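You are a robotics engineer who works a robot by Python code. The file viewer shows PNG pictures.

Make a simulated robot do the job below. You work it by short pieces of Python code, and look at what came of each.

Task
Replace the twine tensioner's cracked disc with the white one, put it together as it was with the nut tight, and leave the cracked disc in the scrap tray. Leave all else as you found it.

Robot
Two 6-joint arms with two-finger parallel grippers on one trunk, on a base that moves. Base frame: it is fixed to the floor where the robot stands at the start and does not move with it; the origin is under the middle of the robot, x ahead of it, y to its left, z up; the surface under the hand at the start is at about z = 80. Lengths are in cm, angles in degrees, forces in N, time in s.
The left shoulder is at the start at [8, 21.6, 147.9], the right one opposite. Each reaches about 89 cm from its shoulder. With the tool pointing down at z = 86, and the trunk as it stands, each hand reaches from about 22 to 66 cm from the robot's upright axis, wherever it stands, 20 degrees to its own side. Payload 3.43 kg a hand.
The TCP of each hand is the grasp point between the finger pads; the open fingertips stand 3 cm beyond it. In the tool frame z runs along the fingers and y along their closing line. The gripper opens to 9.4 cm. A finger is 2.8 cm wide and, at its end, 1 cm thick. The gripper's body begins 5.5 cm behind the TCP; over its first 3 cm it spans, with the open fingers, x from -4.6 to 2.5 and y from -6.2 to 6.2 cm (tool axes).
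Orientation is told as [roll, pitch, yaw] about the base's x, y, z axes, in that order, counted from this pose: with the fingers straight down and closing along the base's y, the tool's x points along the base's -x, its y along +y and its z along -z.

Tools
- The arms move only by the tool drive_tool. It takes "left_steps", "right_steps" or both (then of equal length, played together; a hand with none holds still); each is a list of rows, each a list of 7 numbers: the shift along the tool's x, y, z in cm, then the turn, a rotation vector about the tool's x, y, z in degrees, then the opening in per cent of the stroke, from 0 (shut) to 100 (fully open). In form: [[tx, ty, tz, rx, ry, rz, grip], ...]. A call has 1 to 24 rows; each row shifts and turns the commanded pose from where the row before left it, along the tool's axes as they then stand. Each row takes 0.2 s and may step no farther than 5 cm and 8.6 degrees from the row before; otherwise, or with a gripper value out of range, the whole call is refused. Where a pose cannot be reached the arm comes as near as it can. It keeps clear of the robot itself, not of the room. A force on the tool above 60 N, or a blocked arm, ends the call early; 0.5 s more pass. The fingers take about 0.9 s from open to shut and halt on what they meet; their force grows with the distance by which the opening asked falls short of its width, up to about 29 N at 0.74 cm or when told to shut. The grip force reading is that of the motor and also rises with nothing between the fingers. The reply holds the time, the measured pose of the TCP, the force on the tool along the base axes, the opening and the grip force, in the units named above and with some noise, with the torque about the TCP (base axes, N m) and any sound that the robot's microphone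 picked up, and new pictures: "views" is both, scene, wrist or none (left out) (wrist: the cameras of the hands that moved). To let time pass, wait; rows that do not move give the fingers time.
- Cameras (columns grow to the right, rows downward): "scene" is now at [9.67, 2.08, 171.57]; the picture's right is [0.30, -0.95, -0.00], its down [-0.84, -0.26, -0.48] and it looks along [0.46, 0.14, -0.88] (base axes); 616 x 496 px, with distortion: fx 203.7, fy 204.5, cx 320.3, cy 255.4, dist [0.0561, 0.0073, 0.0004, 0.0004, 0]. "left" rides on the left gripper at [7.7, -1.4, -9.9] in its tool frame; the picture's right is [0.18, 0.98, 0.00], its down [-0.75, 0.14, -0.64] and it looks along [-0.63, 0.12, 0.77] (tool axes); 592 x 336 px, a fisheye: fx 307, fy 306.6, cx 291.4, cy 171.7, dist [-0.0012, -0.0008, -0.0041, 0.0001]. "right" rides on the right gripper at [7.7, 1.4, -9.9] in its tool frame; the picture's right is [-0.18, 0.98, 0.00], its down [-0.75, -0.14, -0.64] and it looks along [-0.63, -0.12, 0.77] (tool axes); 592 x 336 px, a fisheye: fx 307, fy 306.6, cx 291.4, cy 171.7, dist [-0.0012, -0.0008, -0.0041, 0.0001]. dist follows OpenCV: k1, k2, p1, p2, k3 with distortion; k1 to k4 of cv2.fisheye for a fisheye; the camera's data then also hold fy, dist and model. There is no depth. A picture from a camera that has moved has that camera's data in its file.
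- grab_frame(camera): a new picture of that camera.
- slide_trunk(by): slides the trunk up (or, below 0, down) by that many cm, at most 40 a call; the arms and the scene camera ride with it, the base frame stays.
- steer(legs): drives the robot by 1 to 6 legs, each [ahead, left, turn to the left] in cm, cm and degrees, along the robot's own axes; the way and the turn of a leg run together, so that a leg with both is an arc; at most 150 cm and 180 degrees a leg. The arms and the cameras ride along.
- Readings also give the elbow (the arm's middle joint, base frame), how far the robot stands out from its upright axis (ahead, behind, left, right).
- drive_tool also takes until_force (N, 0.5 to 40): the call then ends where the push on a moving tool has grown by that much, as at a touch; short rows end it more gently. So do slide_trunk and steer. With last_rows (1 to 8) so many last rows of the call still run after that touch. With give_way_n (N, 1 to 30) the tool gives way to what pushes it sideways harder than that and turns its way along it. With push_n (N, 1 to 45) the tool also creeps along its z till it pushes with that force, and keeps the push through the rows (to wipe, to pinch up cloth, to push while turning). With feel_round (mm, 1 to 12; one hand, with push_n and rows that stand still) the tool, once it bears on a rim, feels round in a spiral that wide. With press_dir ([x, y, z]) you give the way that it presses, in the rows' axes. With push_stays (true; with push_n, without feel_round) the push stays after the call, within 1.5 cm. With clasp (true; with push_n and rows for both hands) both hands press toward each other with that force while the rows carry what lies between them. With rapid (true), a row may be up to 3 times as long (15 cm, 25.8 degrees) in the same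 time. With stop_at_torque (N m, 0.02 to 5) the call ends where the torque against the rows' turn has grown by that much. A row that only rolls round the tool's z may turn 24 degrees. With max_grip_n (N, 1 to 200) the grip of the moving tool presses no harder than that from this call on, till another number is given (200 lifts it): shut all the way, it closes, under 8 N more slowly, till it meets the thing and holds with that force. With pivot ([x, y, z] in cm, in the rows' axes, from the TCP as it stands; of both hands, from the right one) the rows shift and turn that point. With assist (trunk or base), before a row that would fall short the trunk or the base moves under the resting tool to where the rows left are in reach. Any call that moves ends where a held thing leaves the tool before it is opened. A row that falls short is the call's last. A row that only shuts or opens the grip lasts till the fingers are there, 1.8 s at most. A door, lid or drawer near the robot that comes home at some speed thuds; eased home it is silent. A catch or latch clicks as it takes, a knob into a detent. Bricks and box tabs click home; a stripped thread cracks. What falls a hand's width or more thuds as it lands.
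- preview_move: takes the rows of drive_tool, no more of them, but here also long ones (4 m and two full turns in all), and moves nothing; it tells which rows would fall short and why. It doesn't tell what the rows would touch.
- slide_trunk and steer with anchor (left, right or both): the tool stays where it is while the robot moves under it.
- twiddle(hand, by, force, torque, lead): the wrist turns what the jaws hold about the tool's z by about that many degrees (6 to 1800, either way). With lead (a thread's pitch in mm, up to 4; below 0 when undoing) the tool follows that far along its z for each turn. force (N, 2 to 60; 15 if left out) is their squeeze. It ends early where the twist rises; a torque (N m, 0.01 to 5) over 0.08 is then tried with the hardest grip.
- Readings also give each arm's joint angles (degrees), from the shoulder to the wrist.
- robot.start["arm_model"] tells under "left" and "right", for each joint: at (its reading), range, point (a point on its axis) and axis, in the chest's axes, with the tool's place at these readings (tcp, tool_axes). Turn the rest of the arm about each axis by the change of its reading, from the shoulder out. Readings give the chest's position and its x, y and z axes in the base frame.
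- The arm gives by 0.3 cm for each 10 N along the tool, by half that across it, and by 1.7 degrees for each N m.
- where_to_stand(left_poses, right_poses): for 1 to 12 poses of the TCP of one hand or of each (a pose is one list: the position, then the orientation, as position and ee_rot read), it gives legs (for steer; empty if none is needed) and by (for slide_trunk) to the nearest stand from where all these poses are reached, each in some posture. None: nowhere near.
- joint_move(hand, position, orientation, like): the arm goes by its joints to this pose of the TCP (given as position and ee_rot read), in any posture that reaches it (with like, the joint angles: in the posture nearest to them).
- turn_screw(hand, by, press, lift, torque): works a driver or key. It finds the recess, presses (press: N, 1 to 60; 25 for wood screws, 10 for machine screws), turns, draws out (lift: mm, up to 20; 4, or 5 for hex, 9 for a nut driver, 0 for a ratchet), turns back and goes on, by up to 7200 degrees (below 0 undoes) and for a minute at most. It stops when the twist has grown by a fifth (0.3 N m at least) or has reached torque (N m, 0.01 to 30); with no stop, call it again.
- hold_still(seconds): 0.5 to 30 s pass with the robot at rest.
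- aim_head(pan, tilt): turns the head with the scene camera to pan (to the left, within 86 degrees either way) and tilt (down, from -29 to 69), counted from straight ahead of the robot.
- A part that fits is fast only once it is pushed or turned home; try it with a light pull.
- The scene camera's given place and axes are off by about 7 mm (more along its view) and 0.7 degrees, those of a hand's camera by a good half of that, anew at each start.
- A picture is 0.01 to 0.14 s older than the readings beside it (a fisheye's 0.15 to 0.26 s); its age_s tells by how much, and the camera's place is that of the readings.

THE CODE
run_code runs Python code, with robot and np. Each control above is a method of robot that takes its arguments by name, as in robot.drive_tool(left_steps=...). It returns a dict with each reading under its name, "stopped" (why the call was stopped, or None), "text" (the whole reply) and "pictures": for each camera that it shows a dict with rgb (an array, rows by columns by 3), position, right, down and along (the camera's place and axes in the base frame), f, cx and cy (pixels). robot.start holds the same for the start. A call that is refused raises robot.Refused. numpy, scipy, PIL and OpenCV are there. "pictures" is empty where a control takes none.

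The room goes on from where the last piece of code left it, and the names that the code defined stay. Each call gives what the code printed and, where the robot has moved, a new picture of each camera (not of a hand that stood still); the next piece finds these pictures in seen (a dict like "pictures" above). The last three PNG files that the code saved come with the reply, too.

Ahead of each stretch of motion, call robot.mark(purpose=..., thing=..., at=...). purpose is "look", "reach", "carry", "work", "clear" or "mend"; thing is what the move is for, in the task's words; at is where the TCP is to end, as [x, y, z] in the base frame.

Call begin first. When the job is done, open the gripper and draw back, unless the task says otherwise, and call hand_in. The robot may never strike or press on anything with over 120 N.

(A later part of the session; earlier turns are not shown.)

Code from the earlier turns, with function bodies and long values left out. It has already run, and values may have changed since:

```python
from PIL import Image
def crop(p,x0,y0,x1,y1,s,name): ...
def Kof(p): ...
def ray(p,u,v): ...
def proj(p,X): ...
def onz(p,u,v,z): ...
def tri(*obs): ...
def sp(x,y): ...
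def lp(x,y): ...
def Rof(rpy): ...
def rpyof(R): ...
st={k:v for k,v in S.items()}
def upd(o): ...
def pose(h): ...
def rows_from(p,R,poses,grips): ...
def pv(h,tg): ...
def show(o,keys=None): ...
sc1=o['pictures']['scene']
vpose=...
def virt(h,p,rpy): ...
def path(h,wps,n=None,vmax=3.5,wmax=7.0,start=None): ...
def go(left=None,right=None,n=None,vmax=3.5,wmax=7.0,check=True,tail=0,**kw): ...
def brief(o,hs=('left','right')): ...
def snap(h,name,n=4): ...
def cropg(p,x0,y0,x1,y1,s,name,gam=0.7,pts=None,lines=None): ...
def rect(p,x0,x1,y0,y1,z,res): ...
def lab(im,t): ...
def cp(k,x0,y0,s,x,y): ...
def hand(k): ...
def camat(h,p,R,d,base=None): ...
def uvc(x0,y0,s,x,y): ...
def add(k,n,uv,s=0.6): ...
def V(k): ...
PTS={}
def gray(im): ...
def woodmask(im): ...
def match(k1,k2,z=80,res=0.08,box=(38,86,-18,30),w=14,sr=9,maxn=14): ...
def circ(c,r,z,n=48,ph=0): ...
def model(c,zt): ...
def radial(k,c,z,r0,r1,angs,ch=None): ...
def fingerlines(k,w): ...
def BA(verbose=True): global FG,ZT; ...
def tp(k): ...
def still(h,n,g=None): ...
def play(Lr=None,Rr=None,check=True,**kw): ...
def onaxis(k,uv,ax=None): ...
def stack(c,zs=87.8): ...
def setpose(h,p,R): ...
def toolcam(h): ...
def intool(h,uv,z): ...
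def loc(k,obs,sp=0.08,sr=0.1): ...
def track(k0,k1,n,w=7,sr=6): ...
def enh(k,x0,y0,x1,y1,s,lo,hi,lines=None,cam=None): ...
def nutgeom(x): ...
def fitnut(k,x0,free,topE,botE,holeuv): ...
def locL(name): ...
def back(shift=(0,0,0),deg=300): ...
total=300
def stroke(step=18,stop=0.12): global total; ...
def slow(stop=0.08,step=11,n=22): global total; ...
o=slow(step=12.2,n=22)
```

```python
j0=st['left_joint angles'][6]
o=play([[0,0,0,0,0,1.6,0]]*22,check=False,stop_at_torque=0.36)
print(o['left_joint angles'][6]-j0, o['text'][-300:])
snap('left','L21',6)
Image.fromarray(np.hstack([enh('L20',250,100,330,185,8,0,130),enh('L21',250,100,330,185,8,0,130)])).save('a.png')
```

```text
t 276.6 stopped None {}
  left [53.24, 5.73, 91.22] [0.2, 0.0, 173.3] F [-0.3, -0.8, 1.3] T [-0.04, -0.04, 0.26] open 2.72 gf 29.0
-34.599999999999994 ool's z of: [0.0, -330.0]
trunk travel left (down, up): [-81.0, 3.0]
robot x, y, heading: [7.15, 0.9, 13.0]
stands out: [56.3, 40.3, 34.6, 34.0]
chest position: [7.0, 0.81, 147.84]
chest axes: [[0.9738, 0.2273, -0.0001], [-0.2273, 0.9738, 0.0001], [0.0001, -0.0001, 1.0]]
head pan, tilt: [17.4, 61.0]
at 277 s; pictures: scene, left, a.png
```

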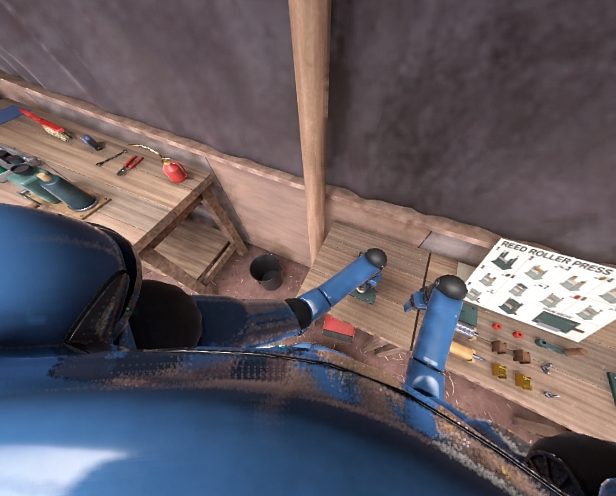

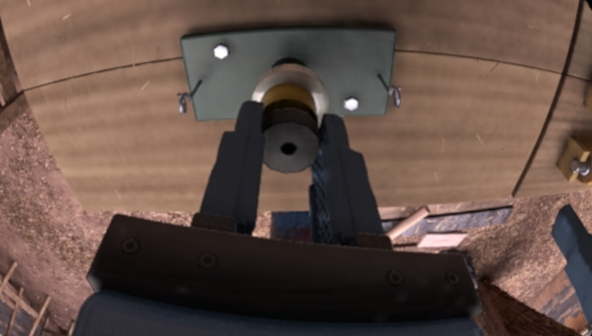

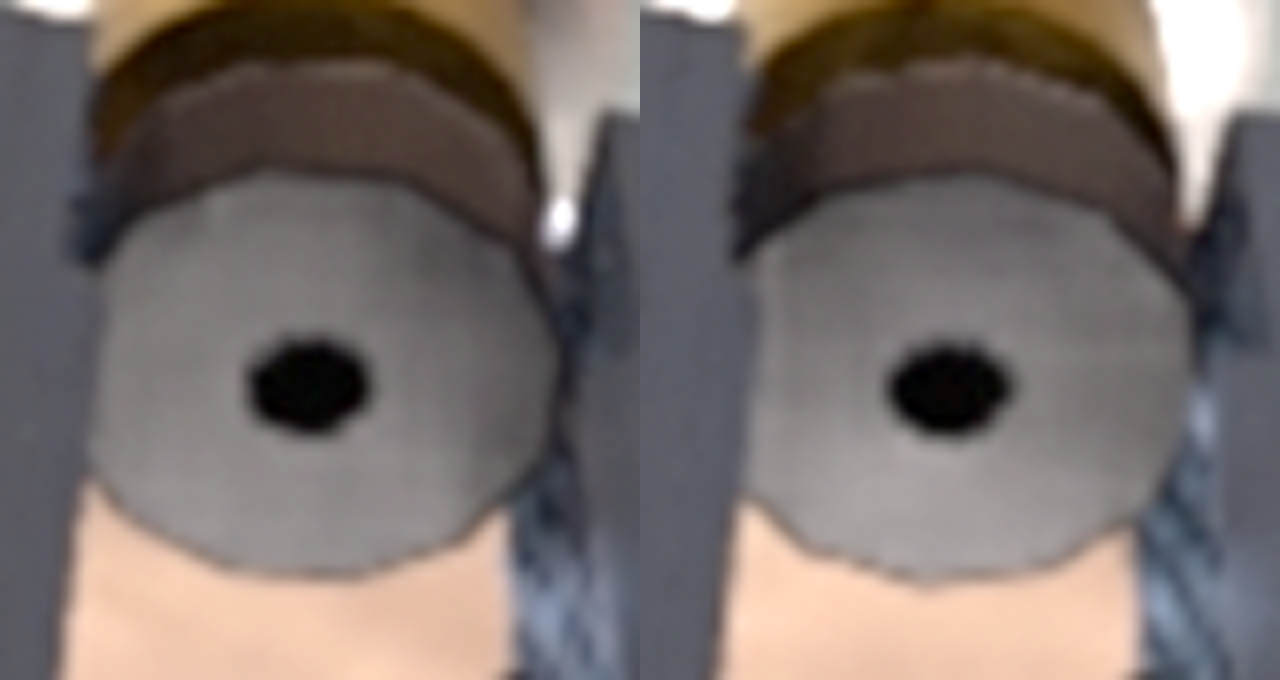

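```python
for k,hu in (('L4',uvc(200,40,6,531,641)),('L5',uvc(200,40,6,531,653)),('L20',uvc(250,100,8,309,387)),('L21',uvc(250,100,8,310,389))):
    q=intool('left',hu,1.53); best=[]
    for ph in (-12,-4,4,12):
        import io,contextlib
        with contextlib.redirect_stdout(io.StringIO()) as b:
            x=fitnut(k,[*q,0,0,ph,1.46,1.2],[0,1,5,6],[0,30,-30,180,150,-150],[],hu)
        best.append((round(float((x[5]+15)%30-15),1),b.getvalue().split()[-1]))
    print(k,rpyof(vpose[k][1])[2].round(1),best)
```

```text
L4 -7.8 [(0.4, '0.89'), (0.3, '0.83'), (0.3, '0.83'), (0.3, '0.82')]
L5 -3.6 [(-4.6, '1.04'), (0.4, '0.65'), (0.4, '0.65'), (0.2, '0.61')]
L20 -152.4 [(-6.5, '0.56'), (-6.5, '0.56'), (-6.5, '0.56'), (-5.2, '1.25')]
L21 173.2 [(9.6, '0.75'), (8.3, '0.96'), (9.5, '1.0'), (9.5, '1.0')]
at 277 s; pictures: none, as the robot has not moved
```

```python
o=play([[0,0,0,0,0,0,41],[0,0,0,0,0,-10,41],[0,0,0,0,0,-20,41],[0,0,0,0,0,-14,41],[0,0,0,0,0,-6.5,36],[0,0,0,0,0,0,0],[0,0,0,0,0,0,0]],check=False)
snap('left','L22',6)
j0=st['left_joint angles'][6]
o=play([[0,0,0,0,0,2.0,0]]*13+still('left',2),check=False,stop_at_torque=0.38)
print(o['left_joint angles'][6]-j0)
snap('left','L23',6)
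def phase(k,hu):
    q=intool('left',hu,1.53); best=[]
    for ph in (-12,-4,4,12):
        with contextlib.redirect_stdout(io.StringIO()) as b:
            x=fitnut(k,[*q,0,0,ph,1.46,1.2],[0,1,5,6],[0,30,-30,180,150,-150],[],hu)
        best.append((float(b.getvalue().split()[-1]),round(float((x[5]+15)%30-15),1)))
    y=rpyof(vpose[k][1])[2]; print(k,y.round(1),sorted(best),'world',round((y-min(best)[1])%30,1))
for k in('L22','L23'): phase(k,uvc(250,100,8,310,388))
Image.fromarray(np.hstack([enh('L22',250,100,330,185,8,0,130),enh('L23',250,100,330,185,8,0,130)])).save('a.png')
```

```text
t 279.1 stopped None {}
  left [53.32, 5.87, 91.2] [0.3, -0.1, -136.8] F [1.6, -0.6, 1.4] T [-0.03, -0.01, -0.02] open 2.78 gf 28.5
t 280.7 stopped stopped in row 6 (left hand): the torque grew by the amount asked; the commanded pose is now the measured one {}
  left [53.31, 5.85, 91.2] [0.1, 0.1, -145.2] F [0.6, 0.3, 1.2] T [0.01, -0.03, -0.09] open 2.67 gf 29.1
-8.400000000000006
L22 -136.8 [(1.89, -0.9), (1.89, -0.9), (1.9, -0.9), (2.04, 3.7)] world 14.1
L23 -145.4 [(1.68, -7.5), (1.68, -7.5), (1.69, -7.6), (2.06, -7.0)] world 12.1
at 281 s; pictures: scene, left, a.png
```

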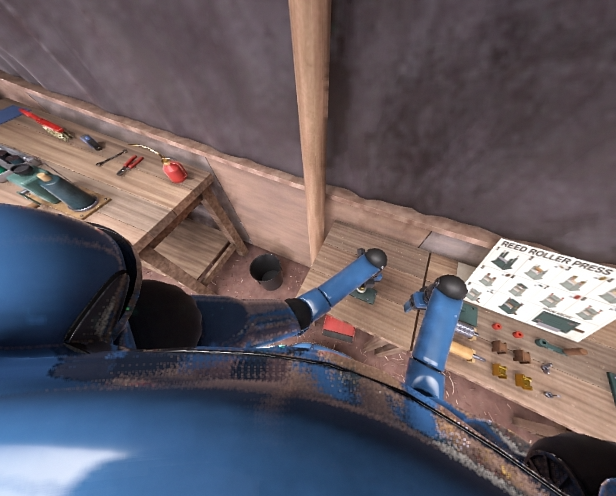

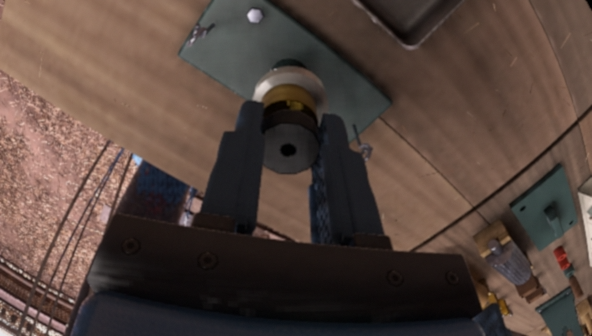

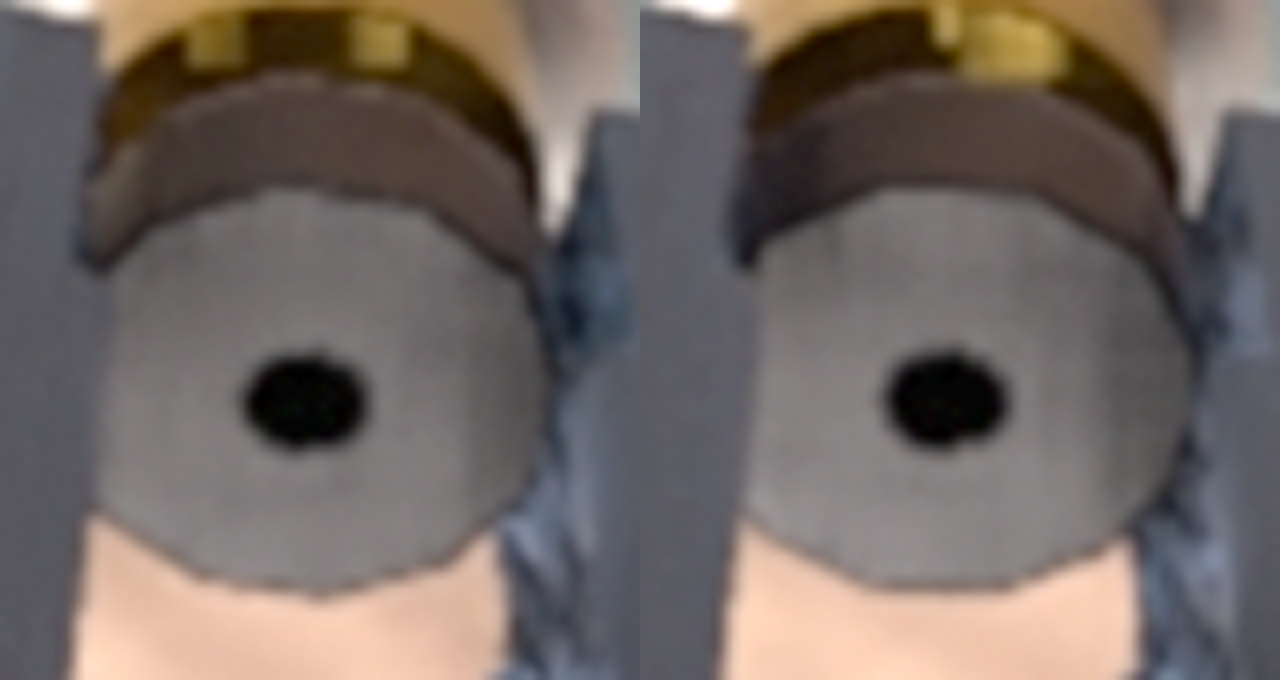

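```python
robot.mark(purpose='clear',thing="twine tensioner's nut",at=[45,21,98])
o=play([[0,0,0,0,0,0,50]],check=False)
o=go(left=[([53.3,5.85,94.2],[0,0,-143],62),([51.5,9.5,97],[0,0,-120],80),([45,21,98],[0,0,-60],100)],tail=1,wmax=7.5)
snap('left','L24',6); snap('right','R24',8)
n0=PTS['nut']
cropg(V('R24'),425,75,560,210,8,'a.png',lines=[(circ(n0,1.45,n0[2]),(255,0,0))])
a=cropg(V('R2'),465,115,560,210,7,None); b=cropg(V('R24'),465,115,560,210,7,None)
Image.fromarray(np.hstack([a,b])).save('b.png')
q=robot.grab_frame(camera='scene')['pictures']['scene']
Image.fromarray(np.vstack([cropg(sc1,290,220,560,390,4,None,1.0),cropg(q,290,220,560,390,4,None,1.0)])).save('c.png')
```

```text
t 281.5 stopped None {}
  left [53.33, 5.85, 91.15] [0.1, 0.2, -144.7] F [-0.6, -0.4, 0.3] T [0.0, -0.01, 0.01] open 4.7 gf 0.1
t 285.5 stopped None {}
  left [44.99, 21.01, 97.98] [0.1, 0.1, -60.4] F [0.3, -0.8, -0.1] T [0.03, 0.01, 0.01] open 9.19 gf 0.0
at 286 s; pictures: scene, left, a.png, b.png, c.png
```

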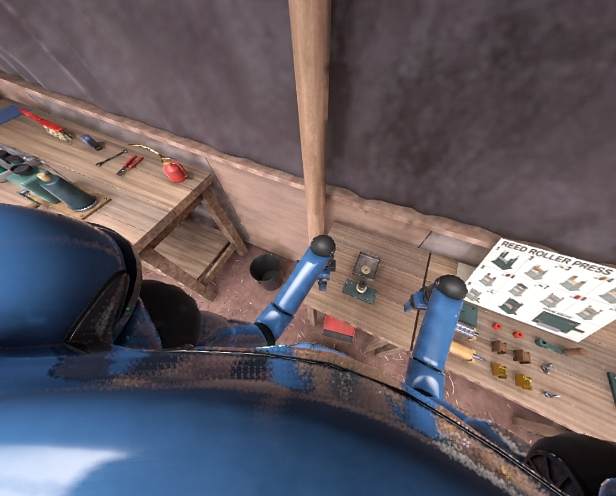

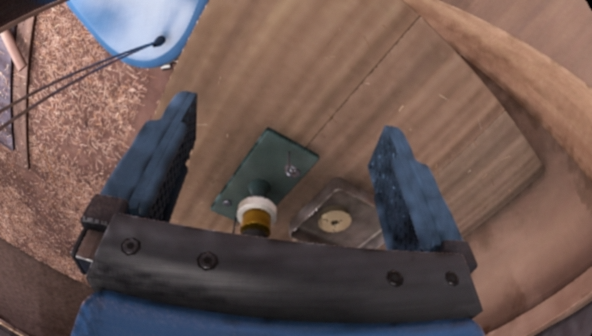

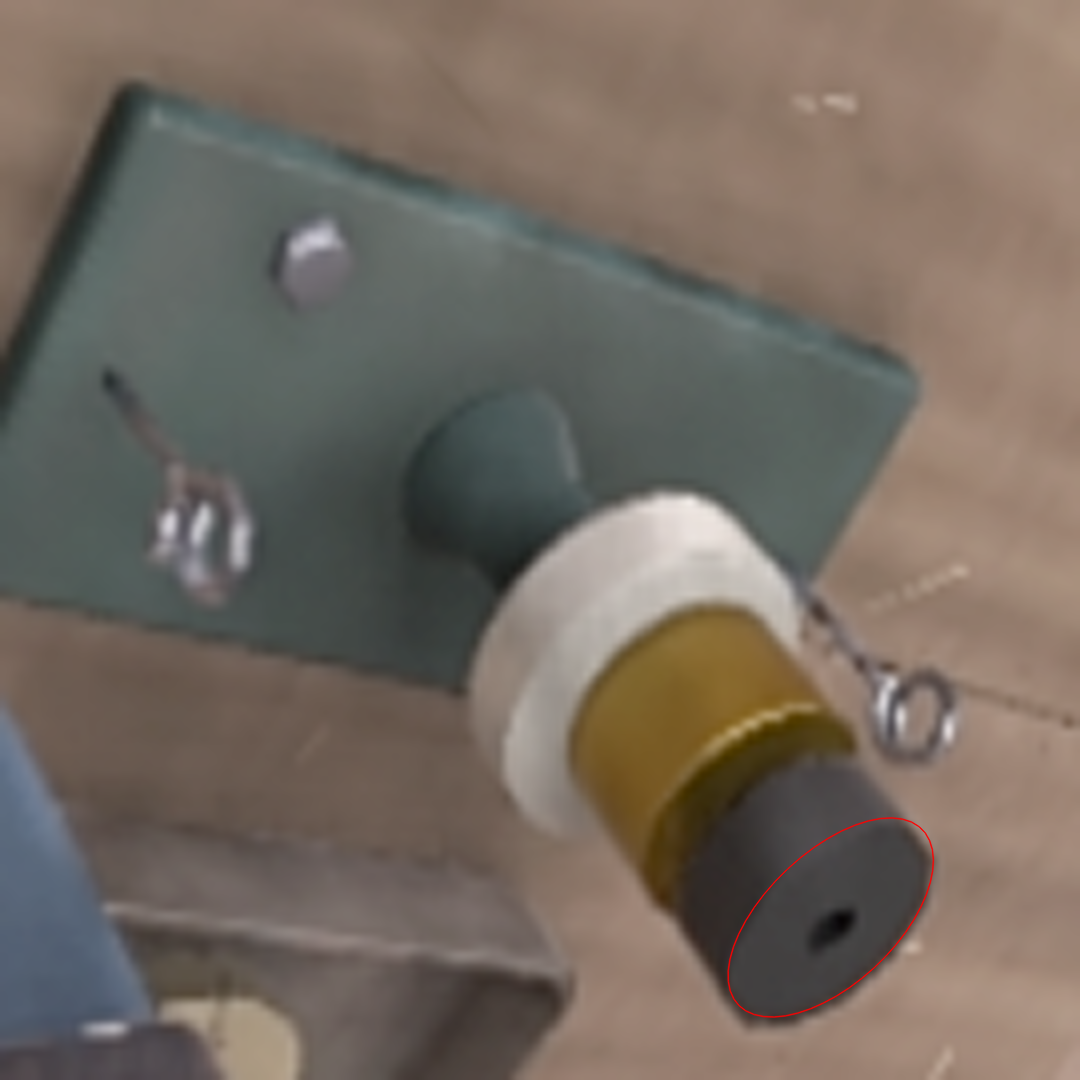

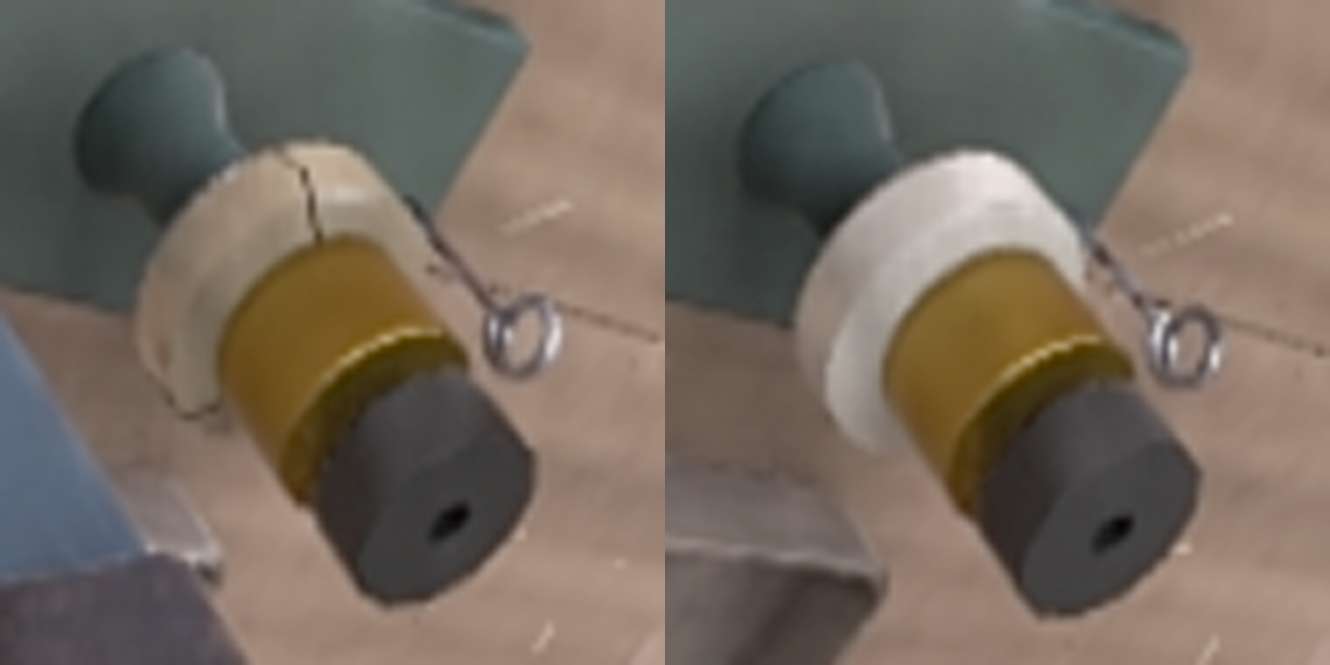

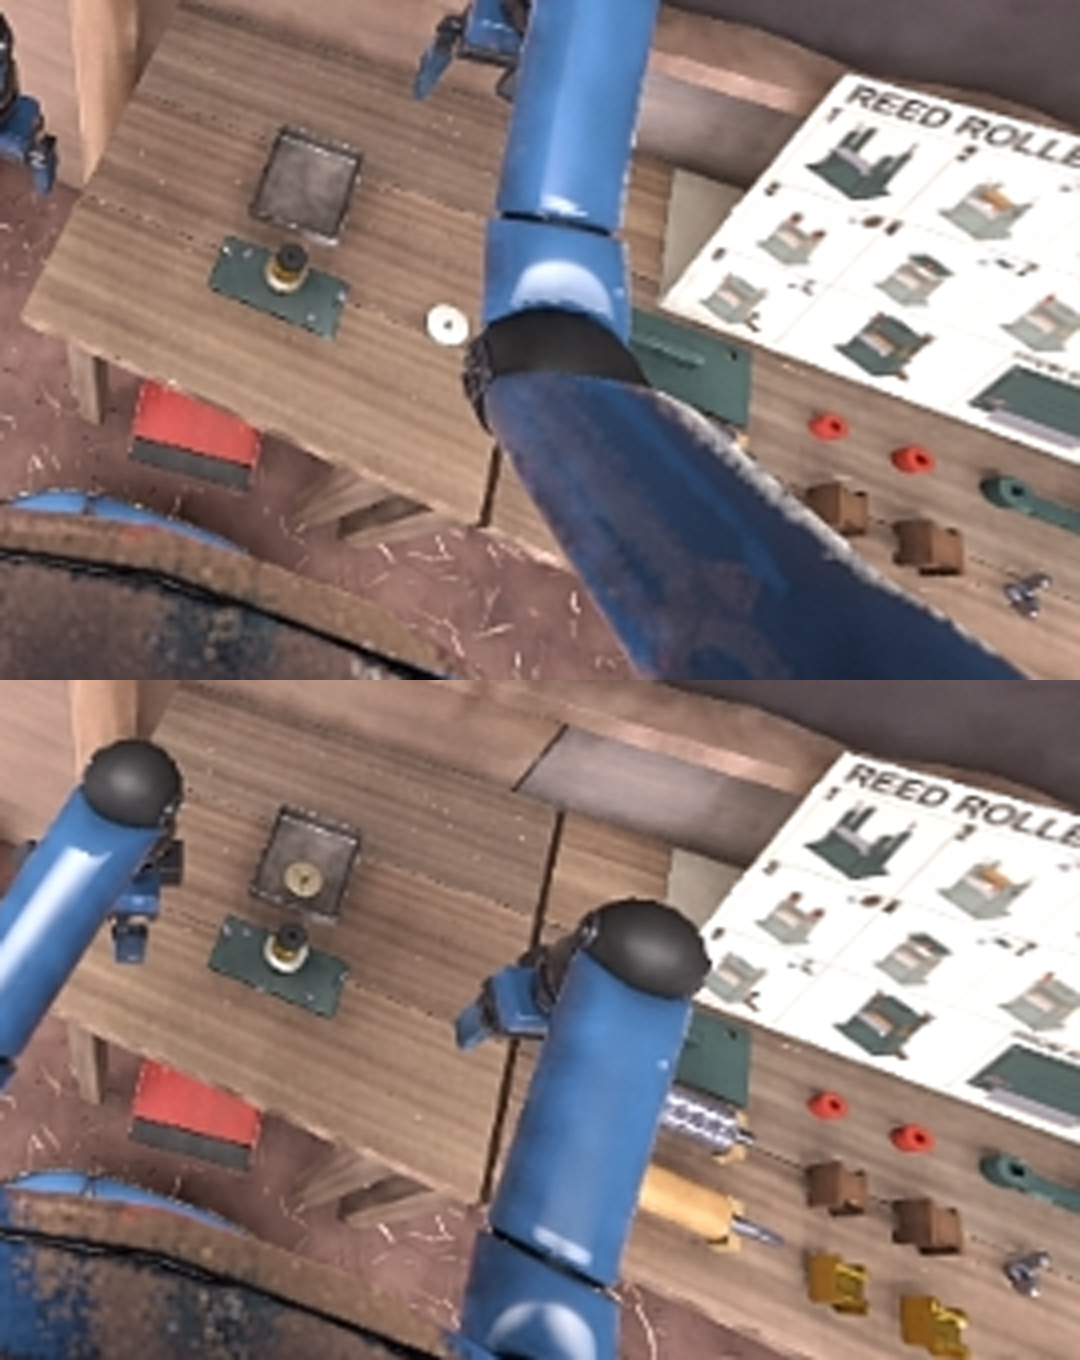

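Request:
hand_in()

```text
Handed in.
```

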